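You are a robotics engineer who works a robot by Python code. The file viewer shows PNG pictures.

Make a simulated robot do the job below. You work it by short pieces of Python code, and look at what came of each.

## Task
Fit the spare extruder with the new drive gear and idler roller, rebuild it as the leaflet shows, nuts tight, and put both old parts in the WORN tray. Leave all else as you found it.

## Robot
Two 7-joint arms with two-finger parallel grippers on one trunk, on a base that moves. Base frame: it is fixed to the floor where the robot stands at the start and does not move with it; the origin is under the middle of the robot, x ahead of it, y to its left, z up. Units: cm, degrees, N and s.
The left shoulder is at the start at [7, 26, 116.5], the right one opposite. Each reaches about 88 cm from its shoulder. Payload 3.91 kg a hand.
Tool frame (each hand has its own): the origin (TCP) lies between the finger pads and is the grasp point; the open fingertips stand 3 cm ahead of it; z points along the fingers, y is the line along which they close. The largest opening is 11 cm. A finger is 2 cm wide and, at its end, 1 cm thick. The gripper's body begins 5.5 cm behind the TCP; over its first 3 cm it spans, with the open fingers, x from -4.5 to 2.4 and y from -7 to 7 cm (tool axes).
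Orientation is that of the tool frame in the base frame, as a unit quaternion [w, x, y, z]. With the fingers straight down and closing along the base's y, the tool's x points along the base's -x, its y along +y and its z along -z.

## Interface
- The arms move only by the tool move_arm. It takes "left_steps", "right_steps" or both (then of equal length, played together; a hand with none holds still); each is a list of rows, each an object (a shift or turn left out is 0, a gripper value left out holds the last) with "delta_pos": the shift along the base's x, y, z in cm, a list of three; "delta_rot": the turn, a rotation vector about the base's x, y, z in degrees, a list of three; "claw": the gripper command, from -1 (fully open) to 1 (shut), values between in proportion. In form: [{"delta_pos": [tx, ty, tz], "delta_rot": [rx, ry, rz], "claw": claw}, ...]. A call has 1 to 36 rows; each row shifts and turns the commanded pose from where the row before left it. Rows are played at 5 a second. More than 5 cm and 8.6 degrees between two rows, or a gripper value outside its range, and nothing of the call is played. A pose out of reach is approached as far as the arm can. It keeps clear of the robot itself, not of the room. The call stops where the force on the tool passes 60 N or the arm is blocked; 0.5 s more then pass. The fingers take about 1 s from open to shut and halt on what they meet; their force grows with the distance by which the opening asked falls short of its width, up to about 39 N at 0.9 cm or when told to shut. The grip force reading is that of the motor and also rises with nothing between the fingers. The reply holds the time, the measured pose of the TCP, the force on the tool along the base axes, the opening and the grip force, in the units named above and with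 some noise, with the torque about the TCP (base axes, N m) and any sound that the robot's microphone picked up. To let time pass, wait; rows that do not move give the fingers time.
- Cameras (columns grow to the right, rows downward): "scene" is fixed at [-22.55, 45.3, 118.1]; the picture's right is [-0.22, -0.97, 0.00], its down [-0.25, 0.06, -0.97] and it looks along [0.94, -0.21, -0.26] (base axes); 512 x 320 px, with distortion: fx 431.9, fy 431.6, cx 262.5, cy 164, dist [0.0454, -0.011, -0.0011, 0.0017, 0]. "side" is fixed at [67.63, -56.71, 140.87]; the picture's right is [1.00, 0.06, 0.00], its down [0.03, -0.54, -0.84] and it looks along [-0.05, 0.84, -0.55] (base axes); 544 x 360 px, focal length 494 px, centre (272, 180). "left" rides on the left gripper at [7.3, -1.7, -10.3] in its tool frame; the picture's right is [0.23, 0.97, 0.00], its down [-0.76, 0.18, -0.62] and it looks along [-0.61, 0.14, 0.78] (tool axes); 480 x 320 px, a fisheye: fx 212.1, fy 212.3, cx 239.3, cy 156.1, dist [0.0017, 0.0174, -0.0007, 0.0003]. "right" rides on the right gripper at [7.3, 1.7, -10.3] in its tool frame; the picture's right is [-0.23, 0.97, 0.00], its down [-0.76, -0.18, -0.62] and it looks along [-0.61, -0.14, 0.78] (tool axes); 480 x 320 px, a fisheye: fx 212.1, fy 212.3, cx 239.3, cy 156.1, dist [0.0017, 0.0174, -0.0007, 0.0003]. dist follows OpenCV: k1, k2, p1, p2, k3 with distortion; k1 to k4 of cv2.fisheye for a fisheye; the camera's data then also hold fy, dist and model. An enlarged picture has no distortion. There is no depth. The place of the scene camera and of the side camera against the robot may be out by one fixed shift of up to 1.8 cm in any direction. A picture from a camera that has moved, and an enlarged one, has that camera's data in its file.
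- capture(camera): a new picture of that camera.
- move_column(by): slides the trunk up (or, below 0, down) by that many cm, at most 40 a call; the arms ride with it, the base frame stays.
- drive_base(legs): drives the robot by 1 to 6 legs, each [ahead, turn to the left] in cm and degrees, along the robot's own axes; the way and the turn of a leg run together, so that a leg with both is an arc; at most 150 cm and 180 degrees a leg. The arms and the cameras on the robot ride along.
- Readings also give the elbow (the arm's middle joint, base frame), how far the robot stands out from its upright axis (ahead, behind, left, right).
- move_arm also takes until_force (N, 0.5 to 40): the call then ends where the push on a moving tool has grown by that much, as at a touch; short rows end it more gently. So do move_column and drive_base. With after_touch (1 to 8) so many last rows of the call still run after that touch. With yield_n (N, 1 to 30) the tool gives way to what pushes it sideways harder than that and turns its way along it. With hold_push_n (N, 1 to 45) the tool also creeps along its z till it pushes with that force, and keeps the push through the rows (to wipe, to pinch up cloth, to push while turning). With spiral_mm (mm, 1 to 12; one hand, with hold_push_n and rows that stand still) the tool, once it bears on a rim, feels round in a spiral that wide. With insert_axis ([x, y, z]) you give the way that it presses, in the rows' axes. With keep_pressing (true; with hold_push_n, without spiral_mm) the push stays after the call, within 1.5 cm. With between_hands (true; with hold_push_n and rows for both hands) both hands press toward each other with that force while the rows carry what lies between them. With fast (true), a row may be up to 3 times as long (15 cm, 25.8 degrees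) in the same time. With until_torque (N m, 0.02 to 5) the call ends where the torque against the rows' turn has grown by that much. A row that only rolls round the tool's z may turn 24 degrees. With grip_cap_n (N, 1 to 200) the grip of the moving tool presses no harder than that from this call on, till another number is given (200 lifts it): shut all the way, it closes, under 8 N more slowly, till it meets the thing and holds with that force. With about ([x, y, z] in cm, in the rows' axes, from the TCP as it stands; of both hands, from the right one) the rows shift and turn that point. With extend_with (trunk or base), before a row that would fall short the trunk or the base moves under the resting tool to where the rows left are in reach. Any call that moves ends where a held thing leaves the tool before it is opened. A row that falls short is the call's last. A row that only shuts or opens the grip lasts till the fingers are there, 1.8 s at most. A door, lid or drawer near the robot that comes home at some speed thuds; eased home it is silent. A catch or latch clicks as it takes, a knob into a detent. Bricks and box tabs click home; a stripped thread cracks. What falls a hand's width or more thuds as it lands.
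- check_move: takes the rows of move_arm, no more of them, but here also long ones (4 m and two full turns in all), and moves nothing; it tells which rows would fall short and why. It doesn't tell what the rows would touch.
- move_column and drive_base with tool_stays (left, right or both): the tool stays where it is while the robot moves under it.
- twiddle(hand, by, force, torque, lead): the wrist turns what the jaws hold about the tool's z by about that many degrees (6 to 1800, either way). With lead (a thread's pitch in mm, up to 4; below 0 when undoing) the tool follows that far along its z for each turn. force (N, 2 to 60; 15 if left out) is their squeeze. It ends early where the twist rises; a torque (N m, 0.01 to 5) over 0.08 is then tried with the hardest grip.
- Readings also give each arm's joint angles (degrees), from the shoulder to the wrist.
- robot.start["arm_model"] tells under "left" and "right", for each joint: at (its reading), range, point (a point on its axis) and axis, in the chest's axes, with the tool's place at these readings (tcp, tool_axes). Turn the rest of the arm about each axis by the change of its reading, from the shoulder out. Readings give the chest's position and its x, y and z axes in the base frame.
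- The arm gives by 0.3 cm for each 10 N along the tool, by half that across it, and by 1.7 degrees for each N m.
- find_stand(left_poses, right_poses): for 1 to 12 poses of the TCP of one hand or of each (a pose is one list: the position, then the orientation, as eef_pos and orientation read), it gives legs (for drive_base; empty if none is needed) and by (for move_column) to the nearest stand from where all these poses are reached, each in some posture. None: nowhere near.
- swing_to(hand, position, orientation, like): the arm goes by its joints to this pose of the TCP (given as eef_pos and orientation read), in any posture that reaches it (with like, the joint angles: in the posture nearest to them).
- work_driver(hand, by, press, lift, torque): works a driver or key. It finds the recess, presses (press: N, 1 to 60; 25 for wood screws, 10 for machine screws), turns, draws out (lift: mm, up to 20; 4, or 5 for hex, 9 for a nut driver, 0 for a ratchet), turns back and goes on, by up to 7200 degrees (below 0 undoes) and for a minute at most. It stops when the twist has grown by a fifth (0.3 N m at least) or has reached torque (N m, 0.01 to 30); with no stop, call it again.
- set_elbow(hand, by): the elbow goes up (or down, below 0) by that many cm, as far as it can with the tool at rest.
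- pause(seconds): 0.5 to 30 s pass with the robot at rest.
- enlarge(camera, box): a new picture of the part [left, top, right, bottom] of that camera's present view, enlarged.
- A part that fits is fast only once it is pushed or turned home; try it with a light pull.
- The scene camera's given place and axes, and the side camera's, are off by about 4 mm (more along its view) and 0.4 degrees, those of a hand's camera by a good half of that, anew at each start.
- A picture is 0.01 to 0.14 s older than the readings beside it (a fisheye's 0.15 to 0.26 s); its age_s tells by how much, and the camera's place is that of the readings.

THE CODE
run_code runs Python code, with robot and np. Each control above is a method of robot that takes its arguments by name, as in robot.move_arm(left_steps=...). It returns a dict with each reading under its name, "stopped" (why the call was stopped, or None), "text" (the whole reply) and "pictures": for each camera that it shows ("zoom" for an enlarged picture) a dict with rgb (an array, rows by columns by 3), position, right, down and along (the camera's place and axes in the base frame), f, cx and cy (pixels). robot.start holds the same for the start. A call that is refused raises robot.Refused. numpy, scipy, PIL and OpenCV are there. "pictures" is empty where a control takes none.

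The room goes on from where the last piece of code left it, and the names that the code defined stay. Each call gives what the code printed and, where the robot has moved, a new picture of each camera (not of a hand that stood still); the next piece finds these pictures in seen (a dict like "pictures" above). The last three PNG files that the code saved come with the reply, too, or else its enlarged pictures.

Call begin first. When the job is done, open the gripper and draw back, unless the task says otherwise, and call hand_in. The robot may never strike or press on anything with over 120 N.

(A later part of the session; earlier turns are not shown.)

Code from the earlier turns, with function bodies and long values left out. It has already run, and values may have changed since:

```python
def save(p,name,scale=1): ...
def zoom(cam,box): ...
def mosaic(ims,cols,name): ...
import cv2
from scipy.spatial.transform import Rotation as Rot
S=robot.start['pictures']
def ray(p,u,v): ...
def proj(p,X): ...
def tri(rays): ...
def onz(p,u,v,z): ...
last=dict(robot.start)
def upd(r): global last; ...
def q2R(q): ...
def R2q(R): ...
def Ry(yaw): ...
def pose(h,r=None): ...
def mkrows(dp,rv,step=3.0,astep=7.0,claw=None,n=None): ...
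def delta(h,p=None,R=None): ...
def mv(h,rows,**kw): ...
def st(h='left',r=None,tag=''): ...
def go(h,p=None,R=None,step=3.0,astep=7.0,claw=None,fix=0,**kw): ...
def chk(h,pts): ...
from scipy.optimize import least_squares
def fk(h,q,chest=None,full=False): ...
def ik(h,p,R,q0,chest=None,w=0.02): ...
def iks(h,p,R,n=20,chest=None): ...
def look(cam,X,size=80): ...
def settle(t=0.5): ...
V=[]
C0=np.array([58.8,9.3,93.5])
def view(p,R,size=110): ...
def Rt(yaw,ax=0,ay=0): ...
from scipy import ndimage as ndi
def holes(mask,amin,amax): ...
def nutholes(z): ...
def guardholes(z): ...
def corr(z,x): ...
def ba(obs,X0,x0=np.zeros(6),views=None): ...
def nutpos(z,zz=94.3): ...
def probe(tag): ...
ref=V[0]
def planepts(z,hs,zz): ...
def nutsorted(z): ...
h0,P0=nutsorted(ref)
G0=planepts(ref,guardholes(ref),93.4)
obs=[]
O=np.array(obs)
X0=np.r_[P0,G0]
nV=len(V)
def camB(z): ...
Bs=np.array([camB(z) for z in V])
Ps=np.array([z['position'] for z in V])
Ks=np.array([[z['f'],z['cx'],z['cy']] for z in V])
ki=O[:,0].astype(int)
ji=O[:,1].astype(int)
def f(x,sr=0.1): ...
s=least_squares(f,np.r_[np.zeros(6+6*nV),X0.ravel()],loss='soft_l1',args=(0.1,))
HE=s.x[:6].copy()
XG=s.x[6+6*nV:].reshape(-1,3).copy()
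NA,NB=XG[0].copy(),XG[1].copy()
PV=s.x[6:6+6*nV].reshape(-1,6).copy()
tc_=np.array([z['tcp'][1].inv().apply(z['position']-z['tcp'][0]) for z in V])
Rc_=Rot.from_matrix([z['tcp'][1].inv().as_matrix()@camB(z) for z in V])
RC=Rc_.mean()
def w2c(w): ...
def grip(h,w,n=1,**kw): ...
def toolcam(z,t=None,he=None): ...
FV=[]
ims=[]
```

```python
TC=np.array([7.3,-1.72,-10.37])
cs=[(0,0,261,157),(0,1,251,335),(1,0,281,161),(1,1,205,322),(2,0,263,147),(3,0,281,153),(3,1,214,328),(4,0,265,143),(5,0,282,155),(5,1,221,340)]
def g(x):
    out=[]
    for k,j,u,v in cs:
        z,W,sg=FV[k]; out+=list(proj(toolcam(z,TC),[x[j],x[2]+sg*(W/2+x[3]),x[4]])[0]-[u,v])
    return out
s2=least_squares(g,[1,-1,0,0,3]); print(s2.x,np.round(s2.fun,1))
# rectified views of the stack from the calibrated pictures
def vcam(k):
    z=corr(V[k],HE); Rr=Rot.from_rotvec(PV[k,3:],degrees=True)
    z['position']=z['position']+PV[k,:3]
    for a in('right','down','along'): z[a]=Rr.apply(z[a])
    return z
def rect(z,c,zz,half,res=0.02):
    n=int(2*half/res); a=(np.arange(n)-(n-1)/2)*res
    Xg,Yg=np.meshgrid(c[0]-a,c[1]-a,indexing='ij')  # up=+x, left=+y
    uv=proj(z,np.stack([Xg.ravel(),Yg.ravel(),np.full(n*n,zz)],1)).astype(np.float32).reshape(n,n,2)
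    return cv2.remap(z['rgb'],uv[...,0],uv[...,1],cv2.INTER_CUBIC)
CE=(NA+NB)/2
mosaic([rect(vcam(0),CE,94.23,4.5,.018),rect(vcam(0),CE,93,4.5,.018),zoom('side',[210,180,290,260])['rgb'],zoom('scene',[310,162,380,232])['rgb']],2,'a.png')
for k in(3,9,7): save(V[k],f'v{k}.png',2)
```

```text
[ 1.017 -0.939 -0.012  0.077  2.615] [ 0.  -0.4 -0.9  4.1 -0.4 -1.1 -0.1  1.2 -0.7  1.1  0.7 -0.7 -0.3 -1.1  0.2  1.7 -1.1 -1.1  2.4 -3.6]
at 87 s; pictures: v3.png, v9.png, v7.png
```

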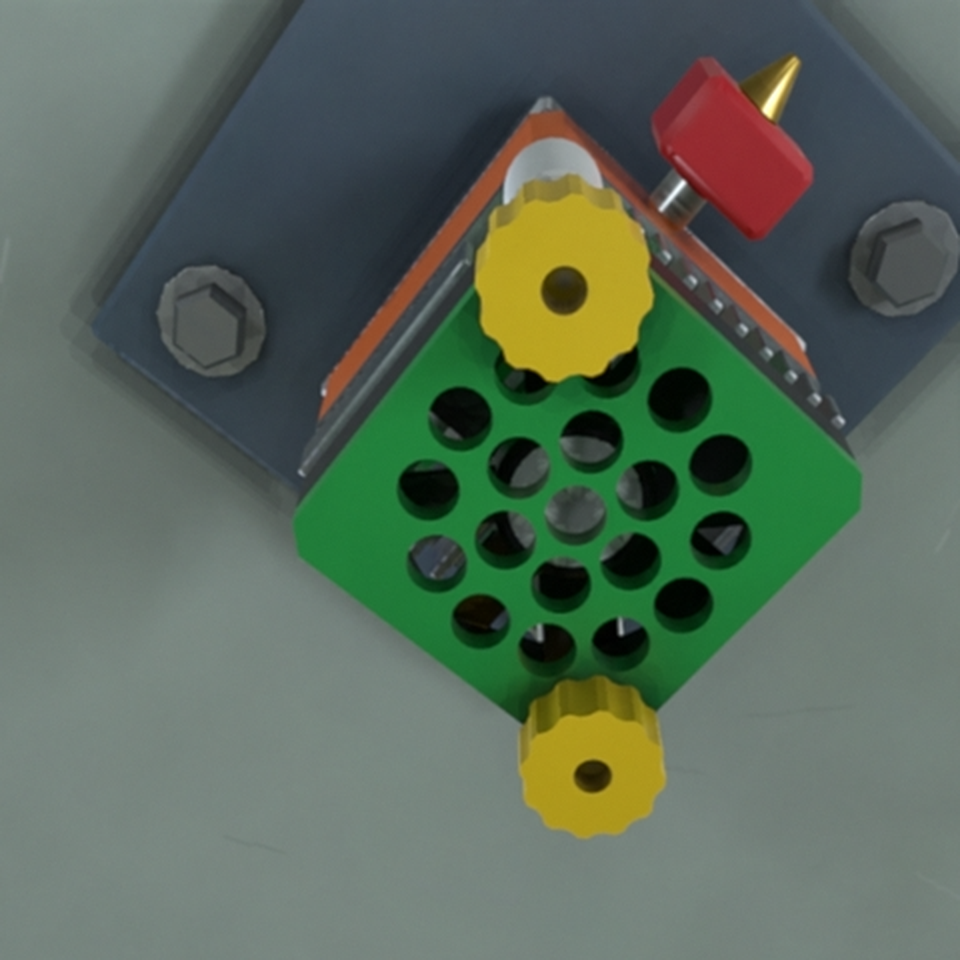

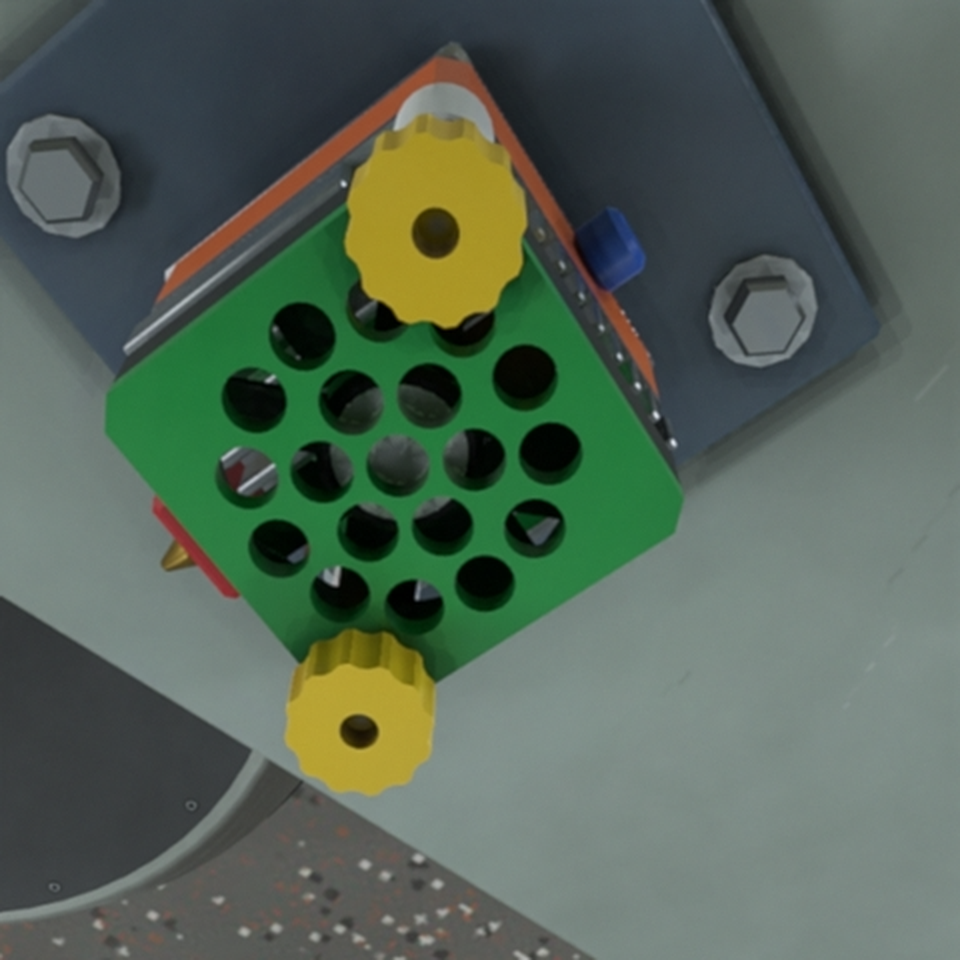

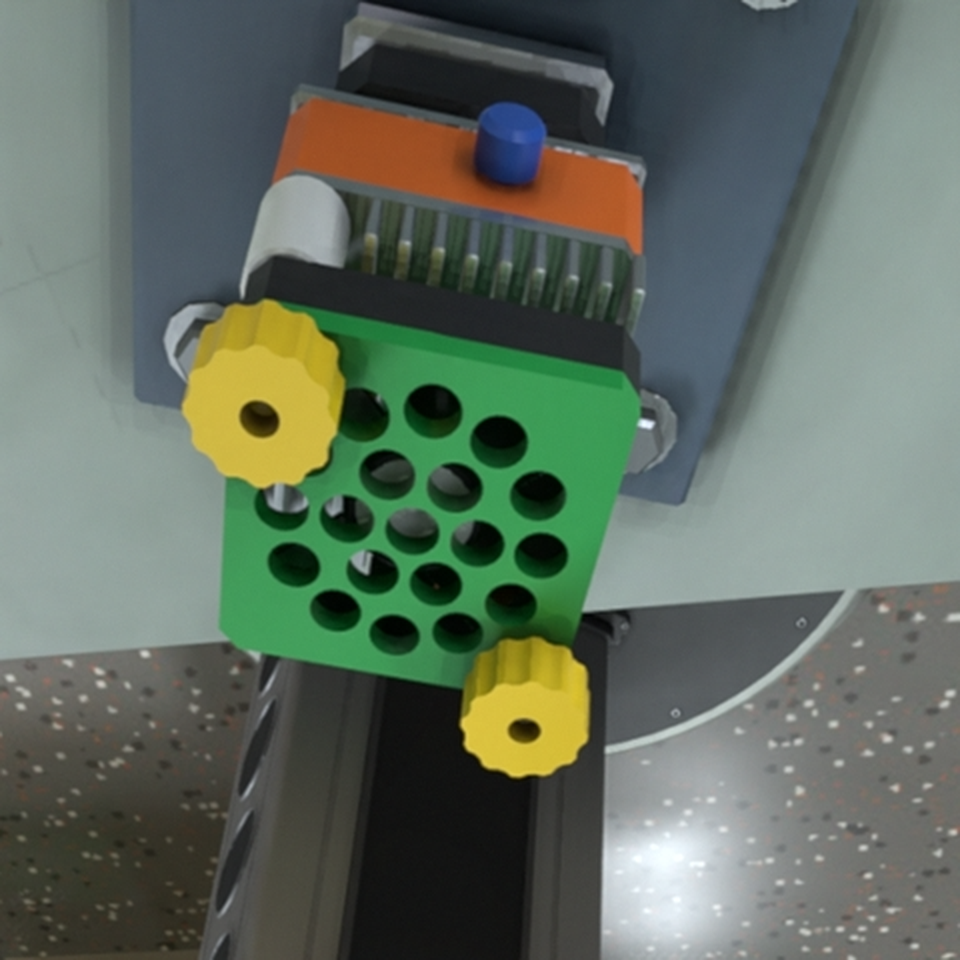

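View /workdir/runs/start0/a.png

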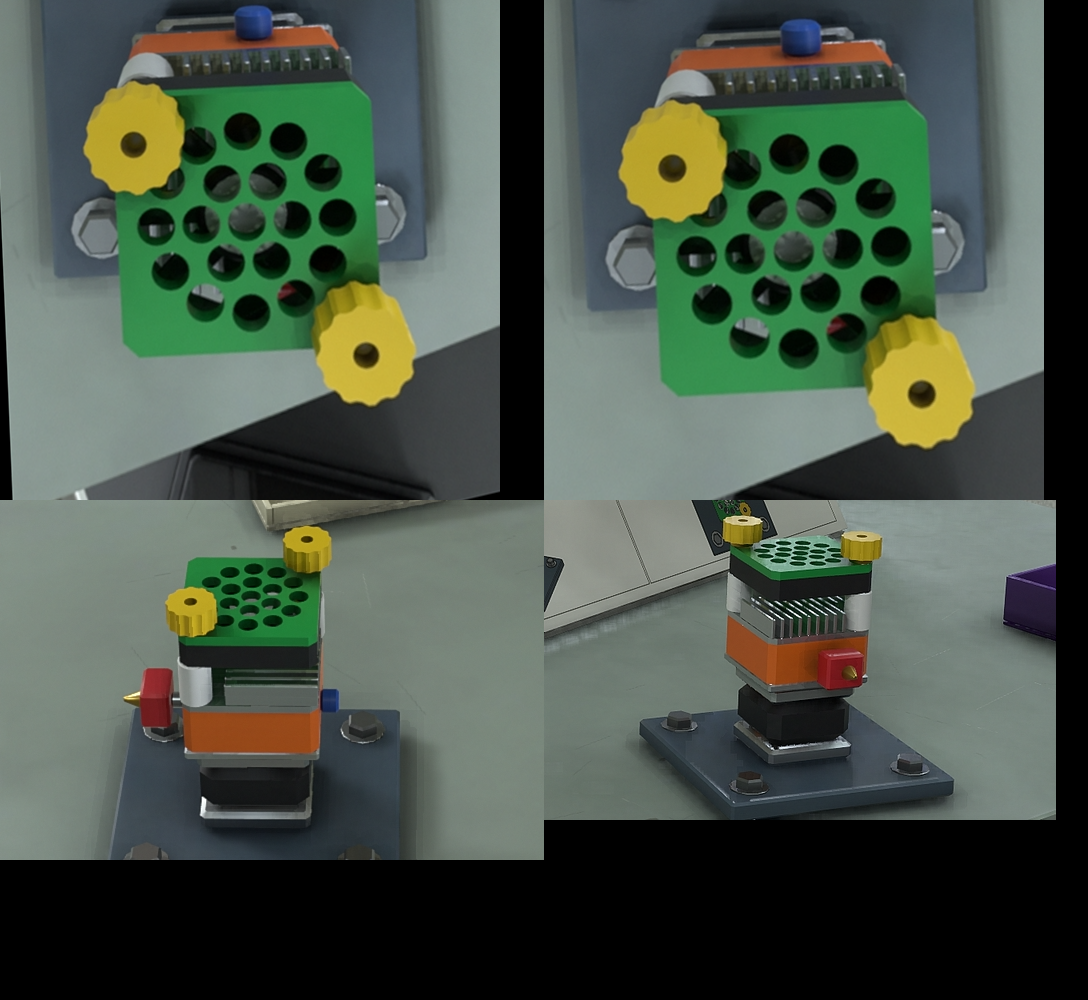

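```python
def fitpos(z,X,uv,p0=None,rot=False):
    zc=corr(z,HE)
    def f(x):
        o=dict(zc); o['position']=zc['position']+x[:3]
        return np.r_[((proj(o,X)-uv)/0.3).ravel(),x[:3]/0.08]
    s=least_squares(f,np.zeros(3),loss='soft_l1'); zc['position']=zc['position']+s.x[:3]
    return zc,np.sqrt(np.mean(s.fun[:-3]**2))*.3
def tcp_of(zc):
    # tool pose from a corrected camera
    B=np.stack([zc['right'],zc['down'],zc['along']],1)
    tcam=toolcam({},TC); Bt=np.stack([tcam['right'],tcam['down'],tcam['along']],1)
    Rt_=Rot.from_matrix(B@Bt.T); return zc['position']-Rt_.apply(tcam['position']),Rt_
def loc_guard(size=110):
    z=look('left',CE-[0,0,0.7],size); zc=corr(z,HE)
    gh=guardholes(z) if size>=100 else []
    G=planepts(zc,gh,93.0); M=XG[2:]
    for it in range(3):
        D=np.linalg.norm(G[:,None]-M[None],axis=2); j=D.argmin(1); ok=D.min(1)<0.35
        G=G+np.median(M[j[ok]]-G[ok],0)
    D=np.linalg.norm(G[:,None]-M[None],axis=2); j=D.argmin(1); ok=D.min(1)<0.1
    zc,e=fitpos(z,M[j[ok]],np.array(gh)[ok,:2]); p,R=tcp_of(zc)
    return p,R,e,ok.sum()
grip('left',9)
go('left',[58.3,10.1,101],Ry(180)); settle()
cmd=np.zeros(3)
def tst(rows,tag):
    global cmd
    mv('left',rows); settle(0.8); cmd=cmd+sum(np.array(r_.get('delta_pos',[0,0,0])) for r_ in rows)
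    p,R,e,n=loc_guard(); print(tag,'true-cmd',p-cmd,'read-cmd',pose('left')[0]-cmd,'fk-cmd',fk('left',last['left_joint angles'])[0]-cmd,(R*Ry(180).inv()).as_rotvec(degrees=True).round(2),round(e,2),n)
tst([{}],'rest')
for d in [[1,0,0],[-1,0,0],[-1,0,0],[1,0,0],[0,1,0],[0,-1,0],[0,-1,0],[0,1,0],[0,0,1],[0,0,-1],[0,0,-1],[0,0,1]]:
    tst([{'delta_pos':d}],str(d))
for i in range(4):
    tst([{'delta_pos':[0,0,1]}]+[{'delta_pos':[0,0,-.25]}]*4,'updown')
for d in [[.04,0,0]]*4+[[0,.04,0]]*4:
    tst([{'delta_pos':[d[0],d[1],1]}]+[{'delta_pos':[0,0,-.25]}]*4,'updown+'+str(d))
```

```text
rest true-cmd [ 58.397  10.019 101.089] read-cmd [ 58.35   9.94 101.07] fk-cmd [ 58.394   9.968 101.145] [ 0.22 -0.03  0.15] 0.13 15
[1, 0, 0] true-cmd [ 58.322  10.064 100.943] read-cmd [ 58.22  10.03 101.04] fk-cmd [ 58.324  10.028 101.067] [ 0.12 -0.01  0.06] 0.13 15
[-1, 0, 0] true-cmd [ 58.395  10.046 101.019] read-cmd [ 58.37   9.94 101.02] fk-cmd [ 58.425  10.005 101.071] [ 0.11 -0.    0.16] 0.13 15
[-1, 0, 0] true-cmd [ 58.446   9.967 101.017] read-cmd [ 58.29   9.86 100.97] fk-cmd [ 58.435   9.958 101.085] [0.17 0.07 0.07] 0.11 15
[1, 0, 0] true-cmd [ 58.443   9.96  100.998] read-cmd [ 58.5    9.85 100.97] fk-cmd [ 58.426   9.924 101.073] [ 0.18 -0.08  0.11] 0.11 15
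[0, 1, 0] true-cmd [ 58.407   9.927 101.064] read-cmd [ 58.31   9.79 100.94] fk-cmd [ 58.415   9.913 101.168] [ 0.12 -0.06  0.16] 0.1 15
[0, -1, 0] true-cmd [ 58.336   9.874 101.044] read-cmd [ 58.28   9.82 101.08] fk-cmd [ 58.278   9.684 100.988] [ 0.11 -0.04  0.1 ] 0.11 15
[0, -1, 0] true-cmd [ 58.347   9.835 101.   ] read-cmd [ 58.32   9.74 100.96] fk-cmd [ 58.31    9.677 100.946] [0.09 0.   0.2 ] 0.13 15
[0, 1, 0] true-cmd [ 58.382   9.955 101.087] read-cmd [ 58.39   9.79 101.18] fk-cmd [ 58.335   9.836 101.103] [ 0.11 -0.02  0.07] 0.11 15
[0, 0, 1] true-cmd [ 58.319   9.919 101.051] read-cmd [ 58.23   9.85 101.05] fk-cmd [ 58.297   9.821 101.068] [ 0.17 -0.02  0.12] 0.1 15
[0, 0, -1] true-cmd [ 58.345   9.929 100.984] read-cmd [ 58.3    9.86 101.11] fk-cmd [ 58.231   9.816 101.017] [0.16 0.08 0.05] 0.1 15
[0, 0, -1] true-cmd [ 58.311  10.    100.93 ] read-cmd [ 58.35   9.89 101.  ] fk-cmd [ 58.241   9.925 100.922] [0.08 0.02 0.17] 0.12 15
[0, 0, 1] true-cmd [ 58.37   10.139 101.01 ] read-cmd [ 58.27  10.06 101.07] fk-cmd [ 58.309  10.076 100.993] [0.05 0.01 0.11] 0.09 15
updown true-cmd [ 58.355  10.023 101.052] read-cmd [ 58.32  10.03 100.98] fk-cmd [ 58.317   9.964 101.053] [ 0.21 -0.02  0.05] 0.11 15
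updown true-cmd [ 58.398  10.02  101.039] read-cmd [ 58.37  10.03 100.97] fk-cmd [ 58.467   9.904 101.13 ] [ 0.22 -0.02  0.04] 0.08 15
updown true-cmd [ 58.348  10.044 101.105] read-cmd [ 58.37   9.97 101.08] fk-cmd [ 58.341   9.978 101.126] [0.13 0.   0.11] 0.09 15
updown true-cmd [ 58.393  10.037 101.077] read-cmd [ 58.41   9.96 101.06] fk-cmd [ 58.377   9.978 101.095] [0.13 0.   0.11] 0.11 15
updown+[0.04, 0, 0] true-cmd [ 58.31   10.039 101.041] read-cmd [ 58.35   9.98 100.95] fk-cmd [ 58.268   9.929 101.071] [ 0.19 -0.01  0.22] 0.14 15
updown+[0.04, 0, 0] true-cmd [ 58.316   9.91  101.031] read-cmd [ 58.28   9.76 101.02] fk-cmd [ 58.351   9.821 101.056] [ 0.14 -0.02  0.2 ] 0.13 15
updown+[0.04, 0, 0] true-cmd [ 58.33    9.957 101.081] read-cmd [ 58.33   9.94 101.1 ] fk-cmd [ 58.342   9.819 101.171] [0.08 0.04 0.07] 0.1 15
updown+[0.04, 0, 0] true-cmd [ 58.258  10.026 101.052] read-cmd [ 58.19   9.87 101.06] fk-cmd [ 58.244   9.898 101.12 ] [0.17 0.04 0.2 ] 0.12 15
updown+[0, 0.04, 0] true-cmd [ 58.309   9.981 101.029] read-cmd [ 58.24   9.83 101.03] fk-cmd [ 58.328   9.89  101.09 ] [0.18 0.03 0.19] 0.14 15
updown+[0, 0.04, 0] true-cmd [ 58.36    9.988 101.034] read-cmd [ 58.23   9.94 101.13] fk-cmd [ 58.284   9.884 100.983] [ 0.21 -0.02  0.14] 0.09 15
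updown+[0, 0.04, 0] true-cmd [ 58.309  10.069 101.05 ] read-cmd [ 58.26  10.01 101.16] fk-cmd [ 58.235  10.011 100.985] [ 0.12 -0.11  0.15] 0.11 15
updown+[0, 0.04, 0] true-cmd [ 58.34   10.054 101.042] read-cmd [ 58.3    9.99 101.16] fk-cmd [ 58.314   9.965 101.014] [ 0.11 -0.1   0.16] 0.1 15
at 135 s; pictures: scene, left, side, 305_zoom.png, 309_zoom.png, 313_zoom.png
```

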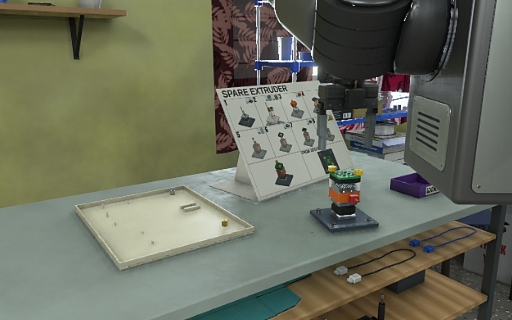

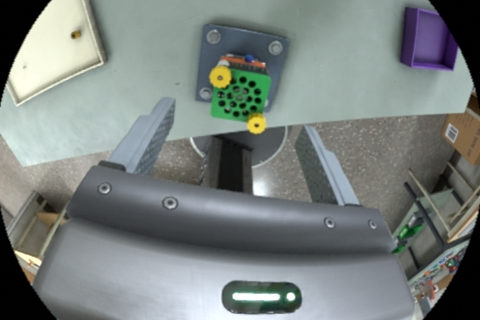

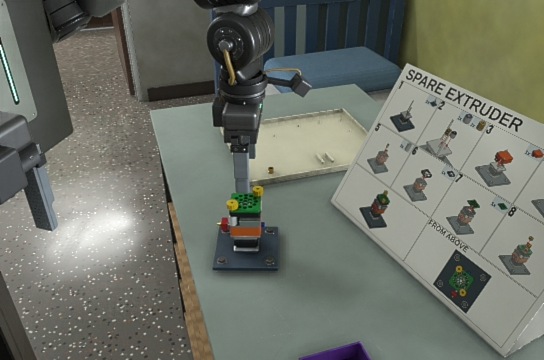

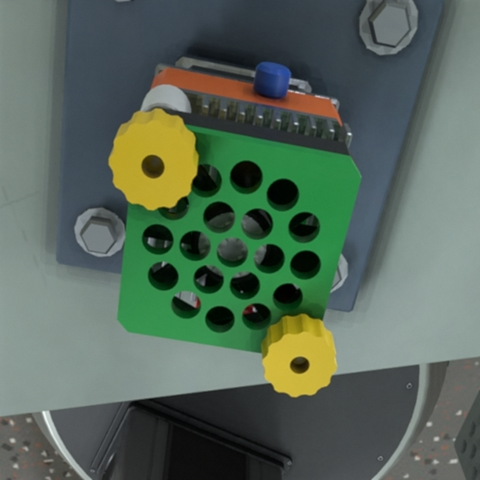

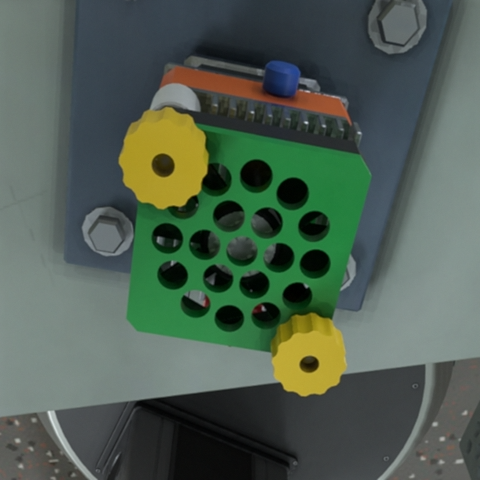

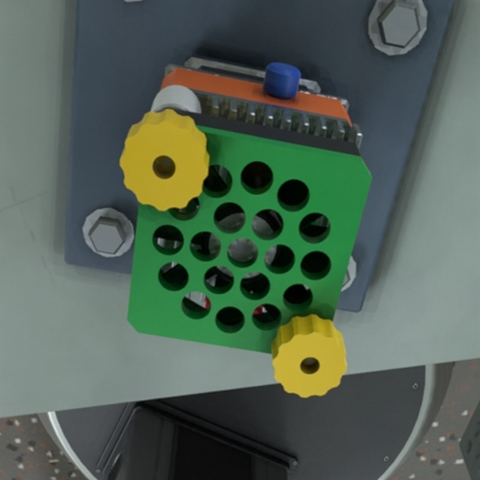

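```python
go('left',[60,22,101],Ry(180)); grip('left',0.3)
go('left',[60,22,87],Ry(180)); settle()
def touch(h,dist,F=3,step=0.15,d=(0,0,-1),**kw):
    n=min(36,int(np.ceil(dist/step))); rows=[{'delta_pos':(np.array(d)*dist/n).tolist()}]*n
    r=upd(robot.move_arm(**{h+'_steps':rows},until_force=F,**kw)); return r
r=touch('left',3.2,3,0.1); print(r['stopped']); st()
r=settle(1); print(r['left_mean force']); st()
zt=look('side',[60,22,83],60); zt2=look('scene',[60,22,83],60)
mosaic([zt['rgb'],zt2['rgb']],2,'a.png')
mv('left',[{'delta_pos':[0,0,1]}]); settle(); st()
```

```text
stopped in row 22 (left hand): the force on the tool changed by as much as was asked; the commanded pose now lies on the row's line, as far along as the tool got
 left p [60.02 21.94 84.96] rpy [  0.115  -0.115 180.   ] F [-0.7, 0.5, 0.4] T [0.0, 0.02, 0.01] w 0.35 g 0.1 J [97.3, 47.7, -124.4, 123.2, -62.4, -10.9, -5.1]
[-0.38, 0.03, 0.58]
 left p [60.02 21.94 84.96] rpy [  0.115  -0.115 180.   ] F [-0.6, 0.9, 0.5] T [0.01, 0.04, -0.02] w 0.35 g 0.0 J [97.3, 47.7, -124.4, 123.1, -62.4, -10.9, -5.1]
 left p [59.99 22.07 86.03] rpy [  0.115  -0.115 180.   ] F [0.1, -1.1, -0.3] T [-0.03, 0.01, -0.01] w 0.35 g 0.0 J [98.6, 48.1, -124.0, 124.2, -63.4, -9.9, -4.3]
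at 147 s; pictures: scene, left, side, a.png
```

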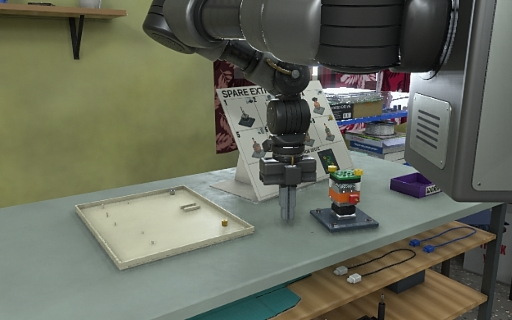

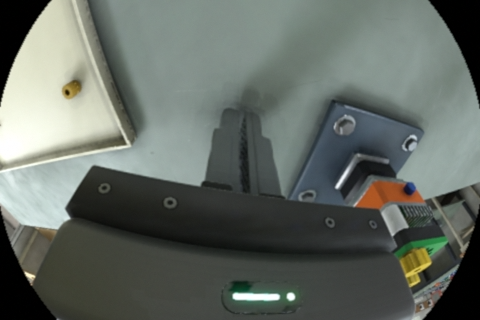

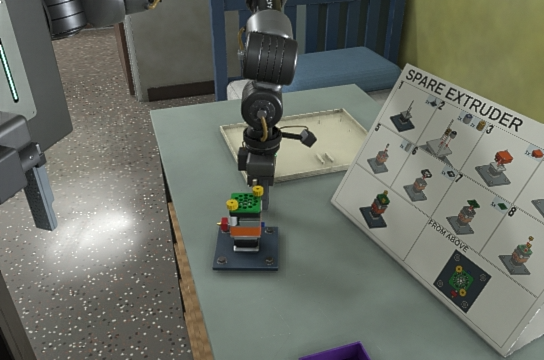

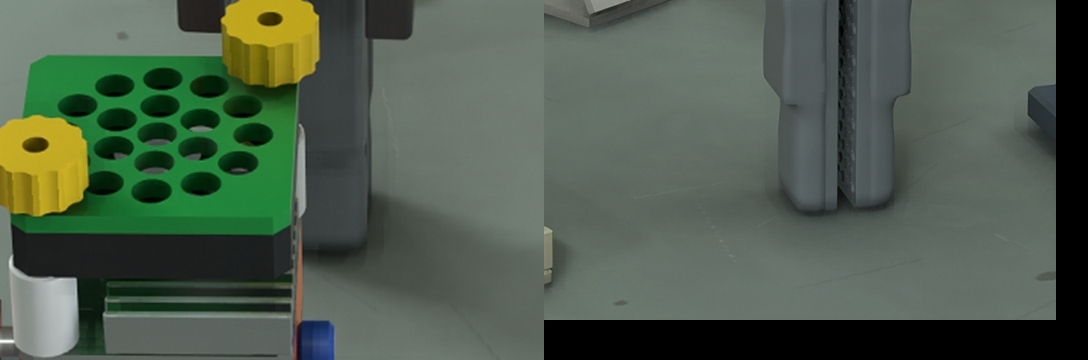

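```python
go('left',[60,22,101],Ry(180)); go('left',[CE[0],CE[1],101],Ry(182.85)); go('left',[CE[0],CE[1],97.0],Ry(182.85)); settle(); st()
r=touch('left',2.0,2,0.06); print(r['stopped']); st()
r=settle(1); print(r['left_mean force']); st()
zt=look('side',[CE[0],CE[1],93],60); zt2=look('scene',[CE[0],CE[1],93],60); z=look('left',[CE[0],CE[1],93],130)
print(tcp_of(corr(z,HE))[0])
h=nutholes(z); print(h)
mosaic([zt['rgb'],zt2['rgb'],z['rgb']],2,'a.png')
mv('left',[{'delta_pos':[0,0,2]}]*2); settle(); st()
```

```text
left p [58.29 10.17 97.02] rpy [   0.117    0.112 -177.021] F [-0.3, -0.1, -0.5] T [-0.02, 0.0, 0.01] w 0.35 g 0.1 J [111.9, 30.0, -115.4, 129.7, -67.2, 5.7, 23.4]
stopped in row 27 (left hand): the force on the tool changed by as much as was asked; the commanded pose now lies on the row's line, as far along as the tool got
 left p [58.18 10.05 95.83] rpy [   0.117    0.112 -177.021] F [-0.1, -0.3, 0.6] T [0.02, -0.02, -0.04] w 0.35 g 0.1 J [109.9, 29.6, -115.9, 129.3, -67.0, 3.6, 23.3]
[-0.37, 0.13, 0.49]
 left p [58.18 10.05 95.83] rpy [   0.117    0.112 -177.021] F [-0.9, 0.5, 0.8] T [0.02, 0.02, 0.0] w 0.35 g 0.1 J [109.9, 29.6, -115.9, 129.3, -67.0, 3.6, 23.3]
[58.213 10.23  95.76 ]
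[(np.float64(149.0), np.float64(168.2687385740402), np.int64(547))]
 left p [58.1   9.96 99.73] rpy [  -0.347   -0.106 -177.021] F [0.5, 0.9, -0.2] T [0.02, -0.01, 0.01] w 0.35 g 0.1 J [114.9, 30.1, -113.2, 129.9, -68.9, 10.4, 24.0]
at 160 s; pictures: scene, left, side, a.png
```

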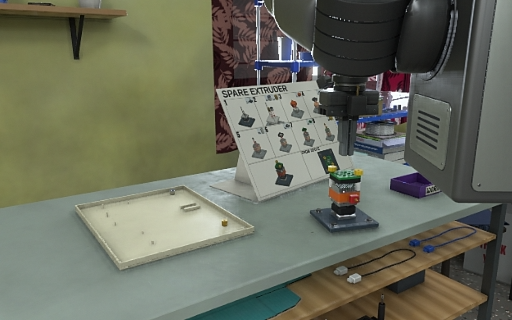

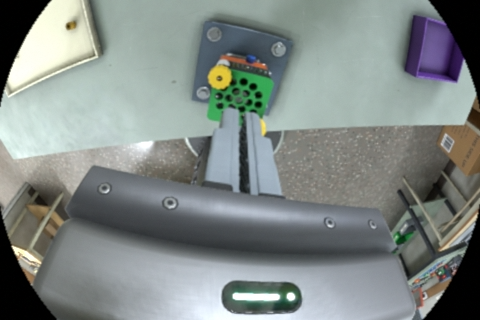

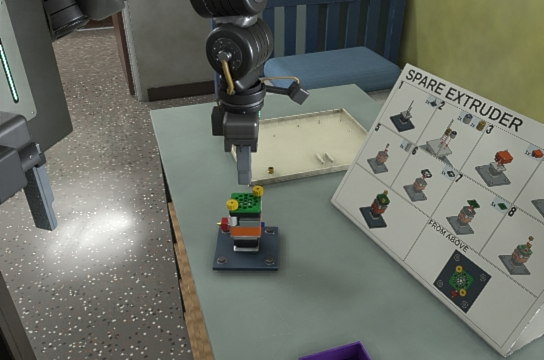

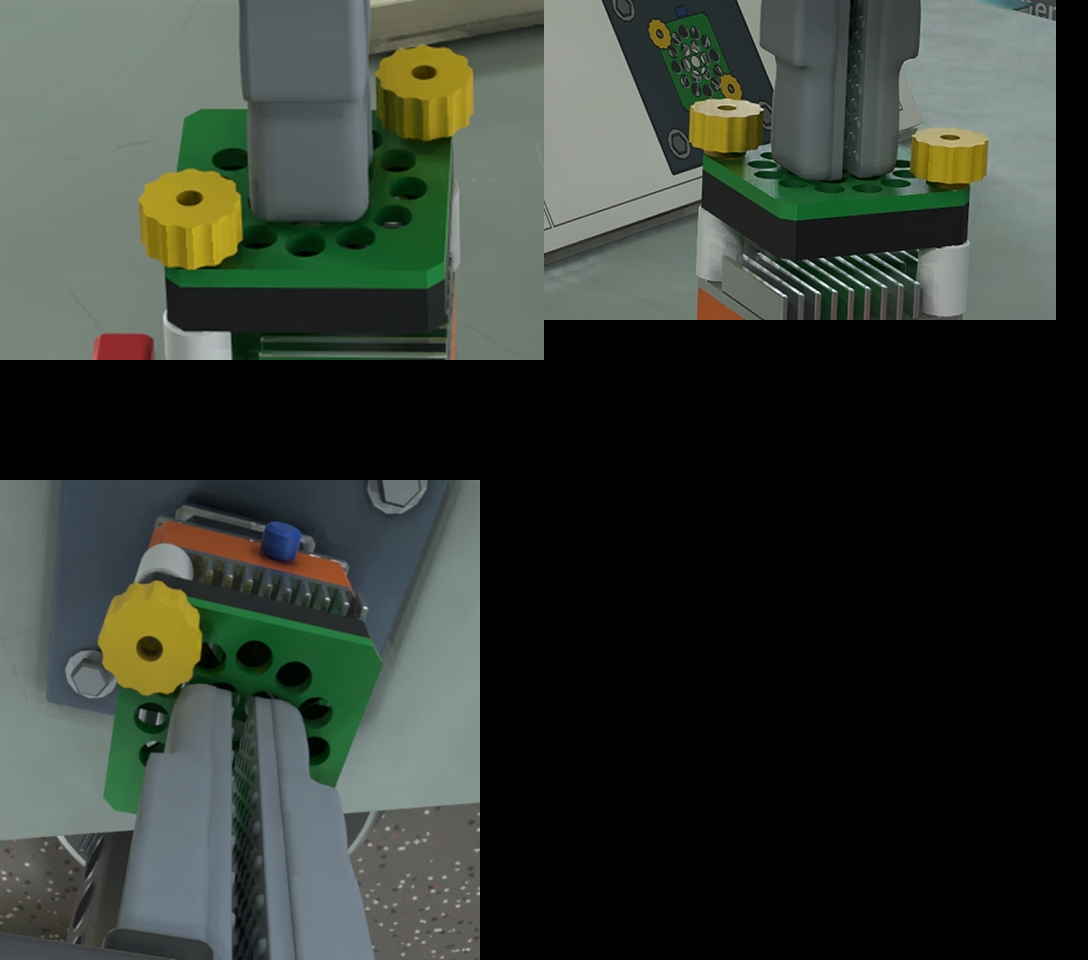

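```python
TIP=2.75
def fitshift(z,X,uv):
    def f(x):
        o=dict(z); o['position']=z['position']+x
        return np.r_[(proj(o,X)-uv).ravel()/0.7,x/1.0]
    s=least_squares(f,np.zeros(3)); return s.x,s.fun
OFF={}
OFF['side'],e=fitshift(zt,np.array([NA,NB]),np.array([[189,198],[424,72.]])); print(OFF['side'],e)
OFF['scene'],e=fitshift(zt2,np.array([NA,NB]),np.array([[950-544,137],[730-544,107.]])); print(OFF['scene'],e)
FIX={'side':S['side'],'scene':S['scene']}
def fx(cam,X,size=None):
    c=dict(FIX[cam]); c['position']=c['position']+OFF[cam]
    H,W=c['rgb'].shape[:2]; size=size or W/6; u,v=proj(c,X)[0]; w=size;h=size*H/W
    l=int(round(np.clip(u-w/2,0,W-w))); t=int(round(np.clip(v-h/2,0,H-h)))
    z=zoom(cam,[l,t,l+int(w),t+int(h)]); z['position']=z['position']+OFF[cam]; z['cam']=cam; return z
YAW=np.degrees(np.arctan2(*(NB-NA)[[1,0]]))-45; print(YAW)
RE=Rot.from_euler('z',YAW,degrees=True)
def E(x,y,z): 
    p=RE.apply([x,y,0])+CE; p[2]=z; return p
def draw(z,pts=(),lines=(),scale=2,col=(255,0,255),labels=None):
    im=cv2.resize(z['rgb'],None,fx=scale,fy=scale,interpolation=cv2.INTER_CUBIC)
    T=lambda a:tuple(int(round(((b+.5)*scale-.5)*16)) for b in a)
    for i,p in enumerate(pts):
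        a=proj(z,p)[0]; cv2.circle(im,T(a),24,col,-1,cv2.LINE_AA,4)
        if labels: cv2.putText(im,str(labels[i]),(T(a)[0]//16+5,T(a)[1]//16+4),cv2.FONT_HERSHEY_SIMPLEX,0.4,(0,255,255),1,cv2.LINE_AA)
    for L in lines:
        a=proj(z,np.array(L))
        for i in range(len(a)-1): cv2.line(im,T(a[i]),T(a[i+1]),col,1,cv2.LINE_AA,4)
    return im
def circ(c,r,n=32): return [np.array(c)+r*np.array([np.cos(a),np.sin(a),0]) for a in np.linspace(0,2*np.pi,n+1)]
a=fx('scene',E(0,0,90.3),70); b=fx('side',E(0,0,90.3),95)
zs_=np.arange(86,94.1,0.5)
ia=draw(a,[E(-2.5,2.2,q) for q in zs_],labels=[q if q%1==0 else '' for q in zs_])
ib=draw(b,[E(1.5,-2.5,q) for q in zs_],labels=[q if q%1==0 else '' for q in zs_])
mosaic([ia,ib],1,'a.png')
```

```text
[-0.898  0.942 -0.516] [ 0.1   -0.314 -0.115  0.326 -0.898  0.942 -0.516]
[-1.247  1.49   0.641] [ 0.506  0.169 -0.542 -0.178 -1.247  1.49   0.641]
2.8448326539906503
at 160 s; pictures: a.png
```

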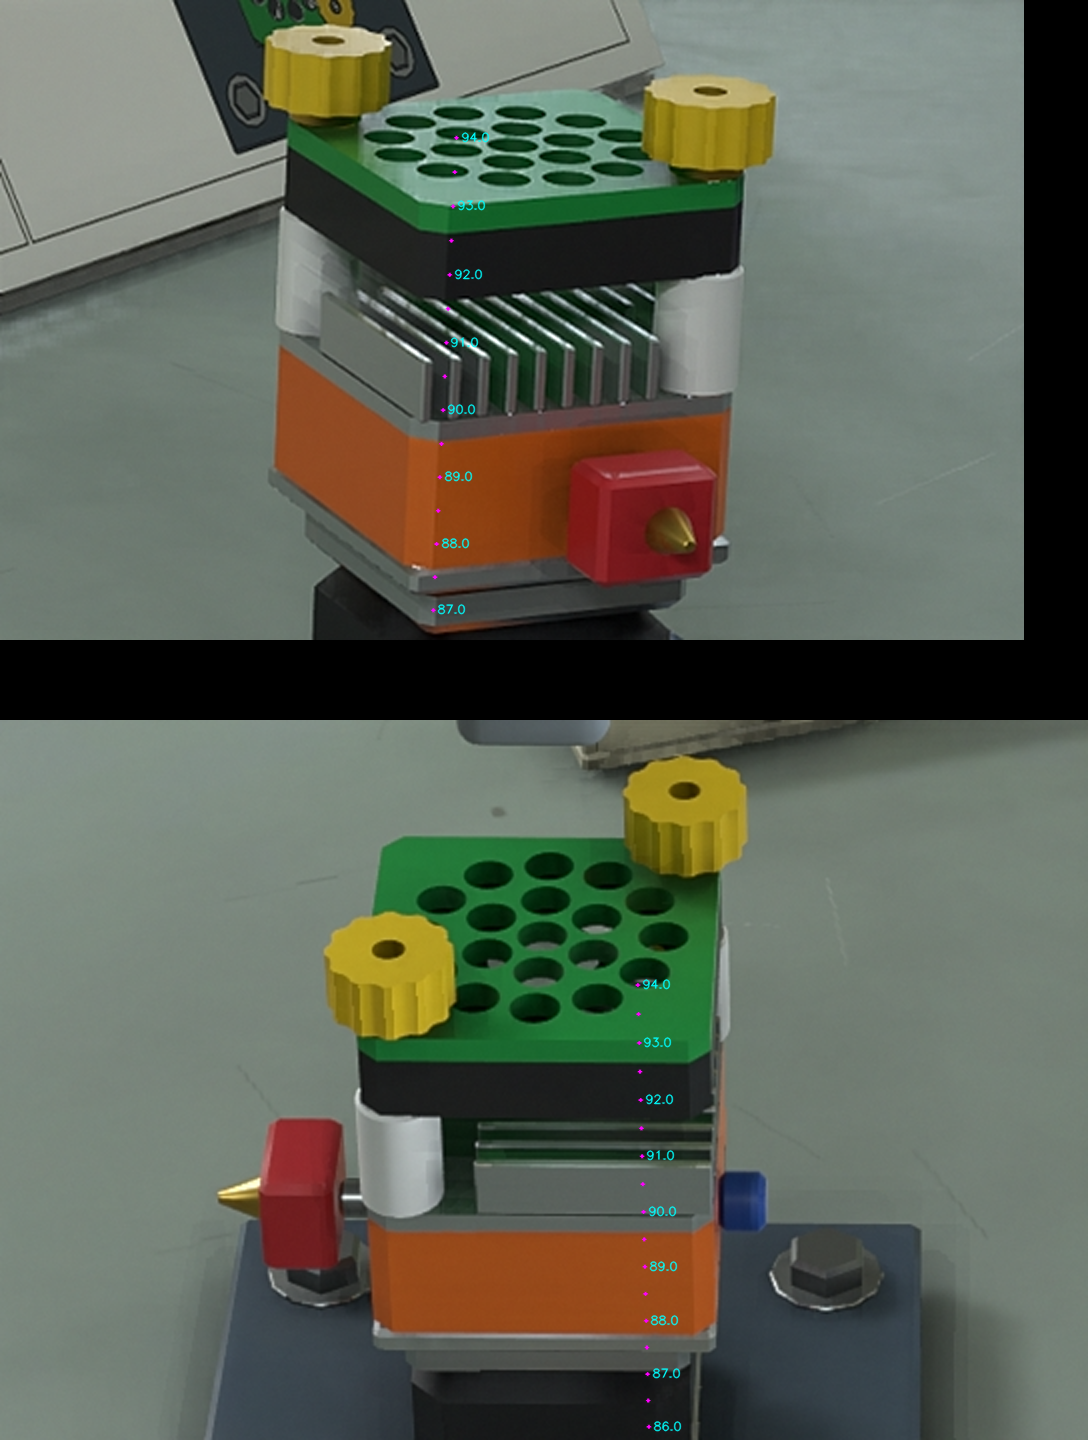

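```python
RB=np.array([-0.04,-0.08,0.0])  # reading minus true
def here(h='left'): return pose(h)[0]-RB
def goto(p,R=None,**kw): return go('left',np.array(p,float)+RB,R,**kw)
def rel(d,step=1.0,rv=(0,0,0),**kw): return mv('left',mkrows(d,rv,step),**kw)
R0=Ry(180+YAW)
def hand(X,size=80):
    z=corr(look('left',X,size),HE); return z
def nut_rel(Xn,zz):
    z=hand(Xn,80); h=nutholes(z); P=planepts(z,h,zz); i=np.linalg.norm(P[:,:2]-Xn[:2],axis=1).argmin()
    p,R=tcp_of(z); return P[i]-p,z
grip('left',3.2)
goto([NA[0],NA[1],99.7],R0); goto([NA[0],NA[1],97.6],R0,step=1); settle(); st()
d,z=nut_rel(NA,94.23); print(d)
rel([d[0],d[1],96.0-here()[2]],0.4); settle(); st()
d,z=nut_rel(NA,94.23); print(d)
mosaic([z['rgb'],fx('scene',NA)['rgb'],fx('side',NA)['rgb']],2,'a.png')
```

```text
left p [56.21  7.94 97.68] rpy [  -0.235   -0.224 -177.25 ] F [-0.4, -0.3, -0.9] T [-0.03, 0.01, 0.04] w 3.21 g 0.1 J [111.3, 26.0, -112.4, 131.6, -68.0, 6.2, 29.5]
Traceback (most recent call last):
  File "code24", line 14, in <module>
    d,z=nut_rel(NA,94.23); print(d)
        ~~~~~~~^^^^^^^^^^
  File "code24", line 10, in nut_rel
    z=hand(Xn,80); h=nutholes(z); P=planepts(z,h,zz); i=np.linalg.norm(P[:,:2]-Xn[:2],axis=1).argmin()
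                                                                       ~^^^^^^
IndexError: too many indices for array: array is 1-dimensional, but 2 were indexed
at 164 s; pictures: scene, left, side, 350_zoom.png
```

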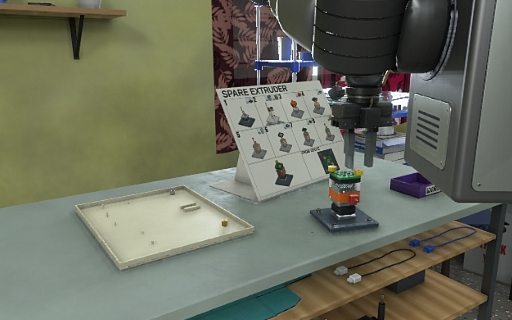

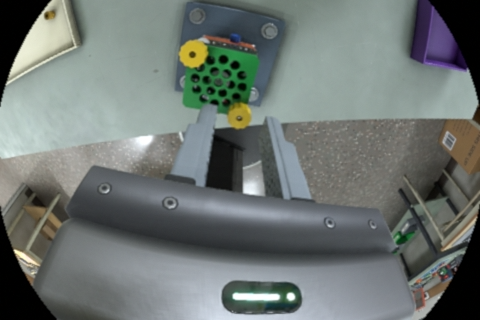

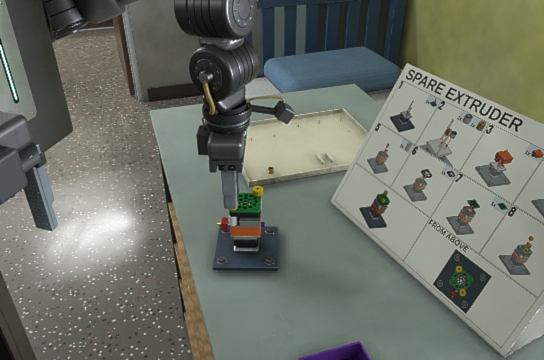

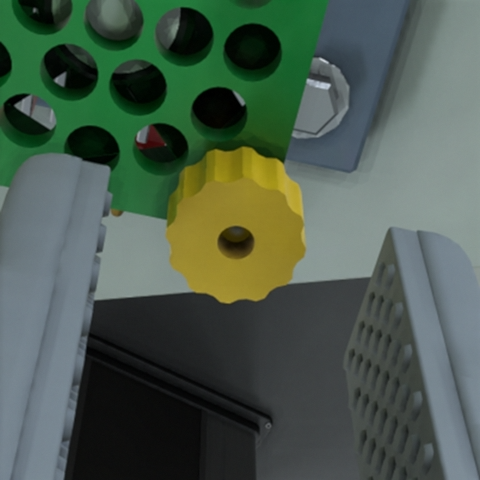

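```python
def nutholes(z):
    im=z['rgb'].astype(float); R_,G_,B_=im[...,0],im[...,1],im[...,2]
    y=(R_>100)&(G_>80)&(B_<0.55*G_)&(R_>G_)
    lab,n=ndi.label(y); out=[]
    for i in range(1,n+1):
        m=lab==i
        if m.sum()<1000: continue
        top=np.percentile(R_[m],60); f=ndi.binary_fill_holes(m)
        hs=holes(f&(R_>0.8*top),60,3000)
        if hs: out.append(max(hs,key=lambda h:h[2]))
    return out
d,z=nut_rel(NA,94.23); print(d)
rel([d[0],d[1],96.0-here()[2]],0.4); settle(); st()
d,z=nut_rel(NA,94.23); print(d)
mosaic([z['rgb'],fx('scene',NA)['rgb'],fx('side',NA)['rgb']],2,'a.png')
```

```text
[ 0.019  0.007 -3.321]
 left p [56.25  7.91 95.99] rpy [  -0.235   -0.224 -177.25 ] F [0.3, 0.1, 0.6] T [-0.02, 0.02, 0.02] w 3.21 g 0.0 J [109.8, 25.4, -114.1, 131.2, -67.0, 3.9, 29.3]
[ 0.078  0.021 -1.82 ]
at 165 s; pictures: scene, left, side, a.png
```

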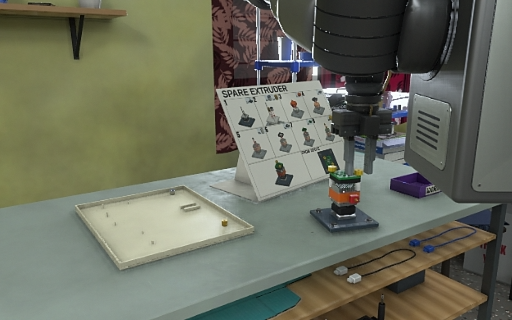

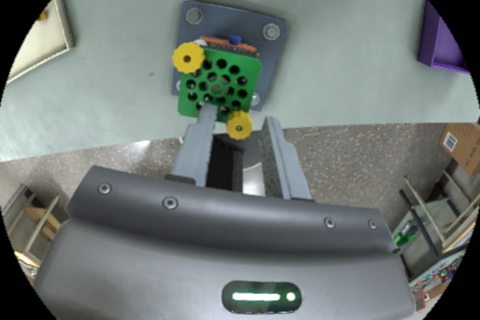

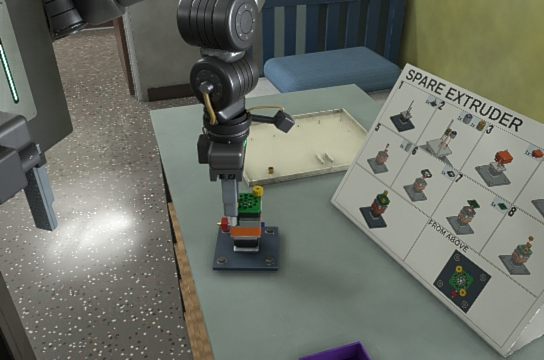

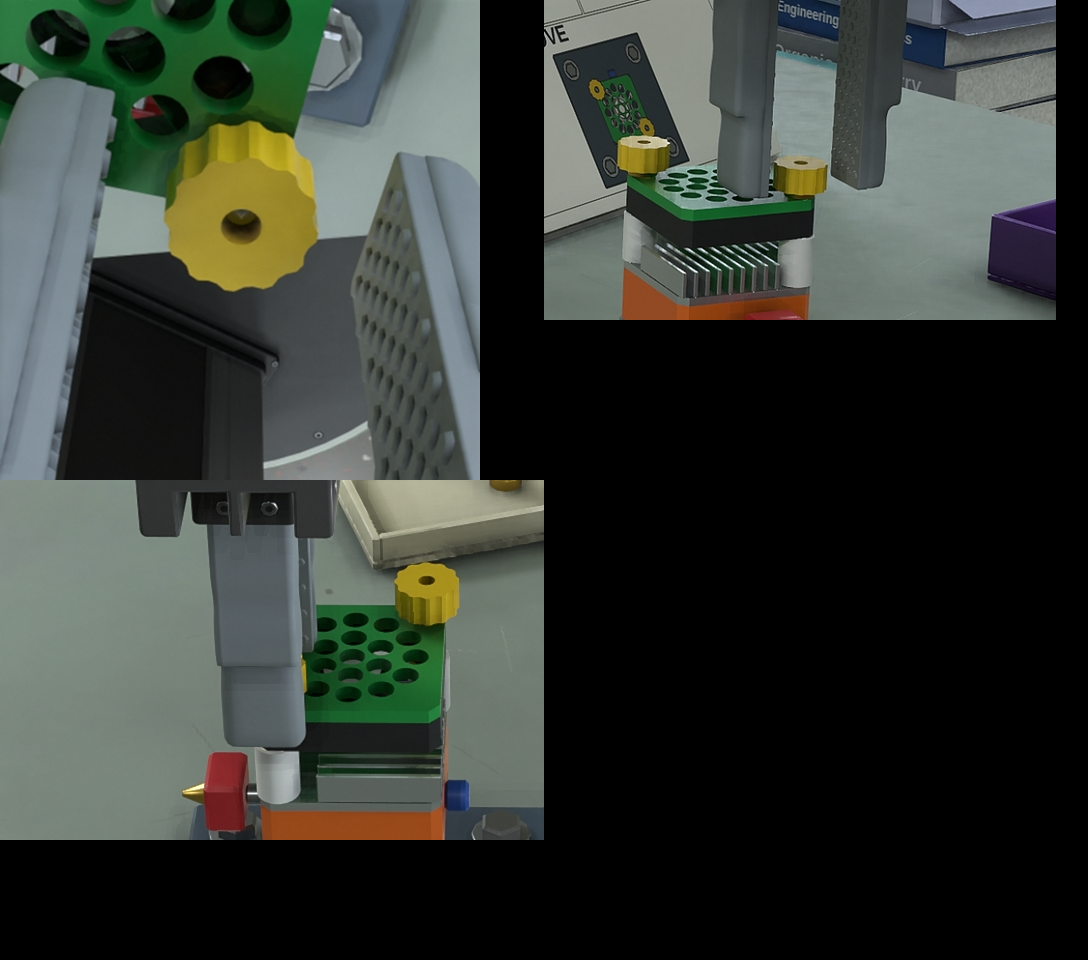

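```python
rel([0.06,0.0,0])
r=mv('left',[{'claw':1},{},{},{}]); st(); print(r.get('left_mean force'))
for i in range(8):
    r=mv('left',[{'delta_rot':[0,0,2]}]); st()
z=hand(NA,80); save(z,'a.png')
```

```text
left p [56.38  7.94 95.98] rpy [  -0.235   -0.224 -177.25 ] F [0.8, -0.1, 0.2] T [-0.03, 0.04, -0.04] w 1.62 g 38.7 J [109.6, 25.4, -114.2, 131.1, -67.0, 3.7, 29.2]
[-0.06, -0.04, -0.09]
 left p [56.38  7.94 95.98] rpy [  -0.119   -0.11  -175.529] F [-0.4, -0.8, -0.6] T [-0.02, -0.02, -0.07] w 1.62 g 38.9 J [109.6, 25.4, -114.1, 131.0, -67.0, 3.7, 30.9]
 left p [56.38  7.94 95.98] rpy [  -0.121   -0.108 -173.462] F [0.2, 0.6, 0.0] T [0.03, 0.01, -0.08] w 1.62 g 38.7 J [109.6, 25.4, -114.0, 131.0, -67.1, 3.7, 32.8]
 left p [56.38  7.94 95.98] rpy [  -0.123   -0.106 -171.51 ] F [-0.7, 0.4, 0.0] T [-0.01, -0.04, -0.07] w 1.62 g 39.1 J [109.5, 25.4, -114.0, 131.0, -67.2, 3.7, 34.8]
 left p [56.38  7.94 95.98] rpy [  -0.125   -0.103 -169.331] F [-0.4, 0.3, 0.2] T [0.05, 0.04, -0.07] w 1.62 g 39.3 J [109.5, 25.5, -113.9, 131.0, -67.2, 3.7, 37.0]
 left p [56.38  7.94 95.98] rpy [   0.       0.    -167.484] F [0.2, 1.7, 1.3] T [-0.03, -0.01, -0.06] w 1.62 g 39.6 J [109.4, 25.4, -113.8, 131.0, -67.3, 3.8, 39.0]
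 left p [56.39  7.94 95.98] rpy [   0.       0.    -165.409] F [-1.2, 0.3, 0.4] T [0.0, 0.02, -0.04] w 1.62 g 39.1 J [109.4, 25.5, -113.7, 131.0, -67.4, 3.8, 41.0]
 left p [56.39  7.94 95.99] rpy [  -0.016   -0.113 -163.562] F [-0.8, -0.3, 1.1] T [0.07, 0.0, -0.06] w 1.62 g 39.3 J [109.3, 25.6, -113.7, 131.0, -67.4, 3.8, 42.8]
 left p [56.42  7.91 95.99] rpy [  -0.15    -0.208 -161.358] F [-2.6, -0.1, -0.6] T [-0.15, 0.01, -0.01] w 1.62 g 38.6 J [109.3, 25.5, -113.6, 130.8, -67.5, 3.9, 44.7]
at 171 s; pictures: scene, left, side, a.png
```

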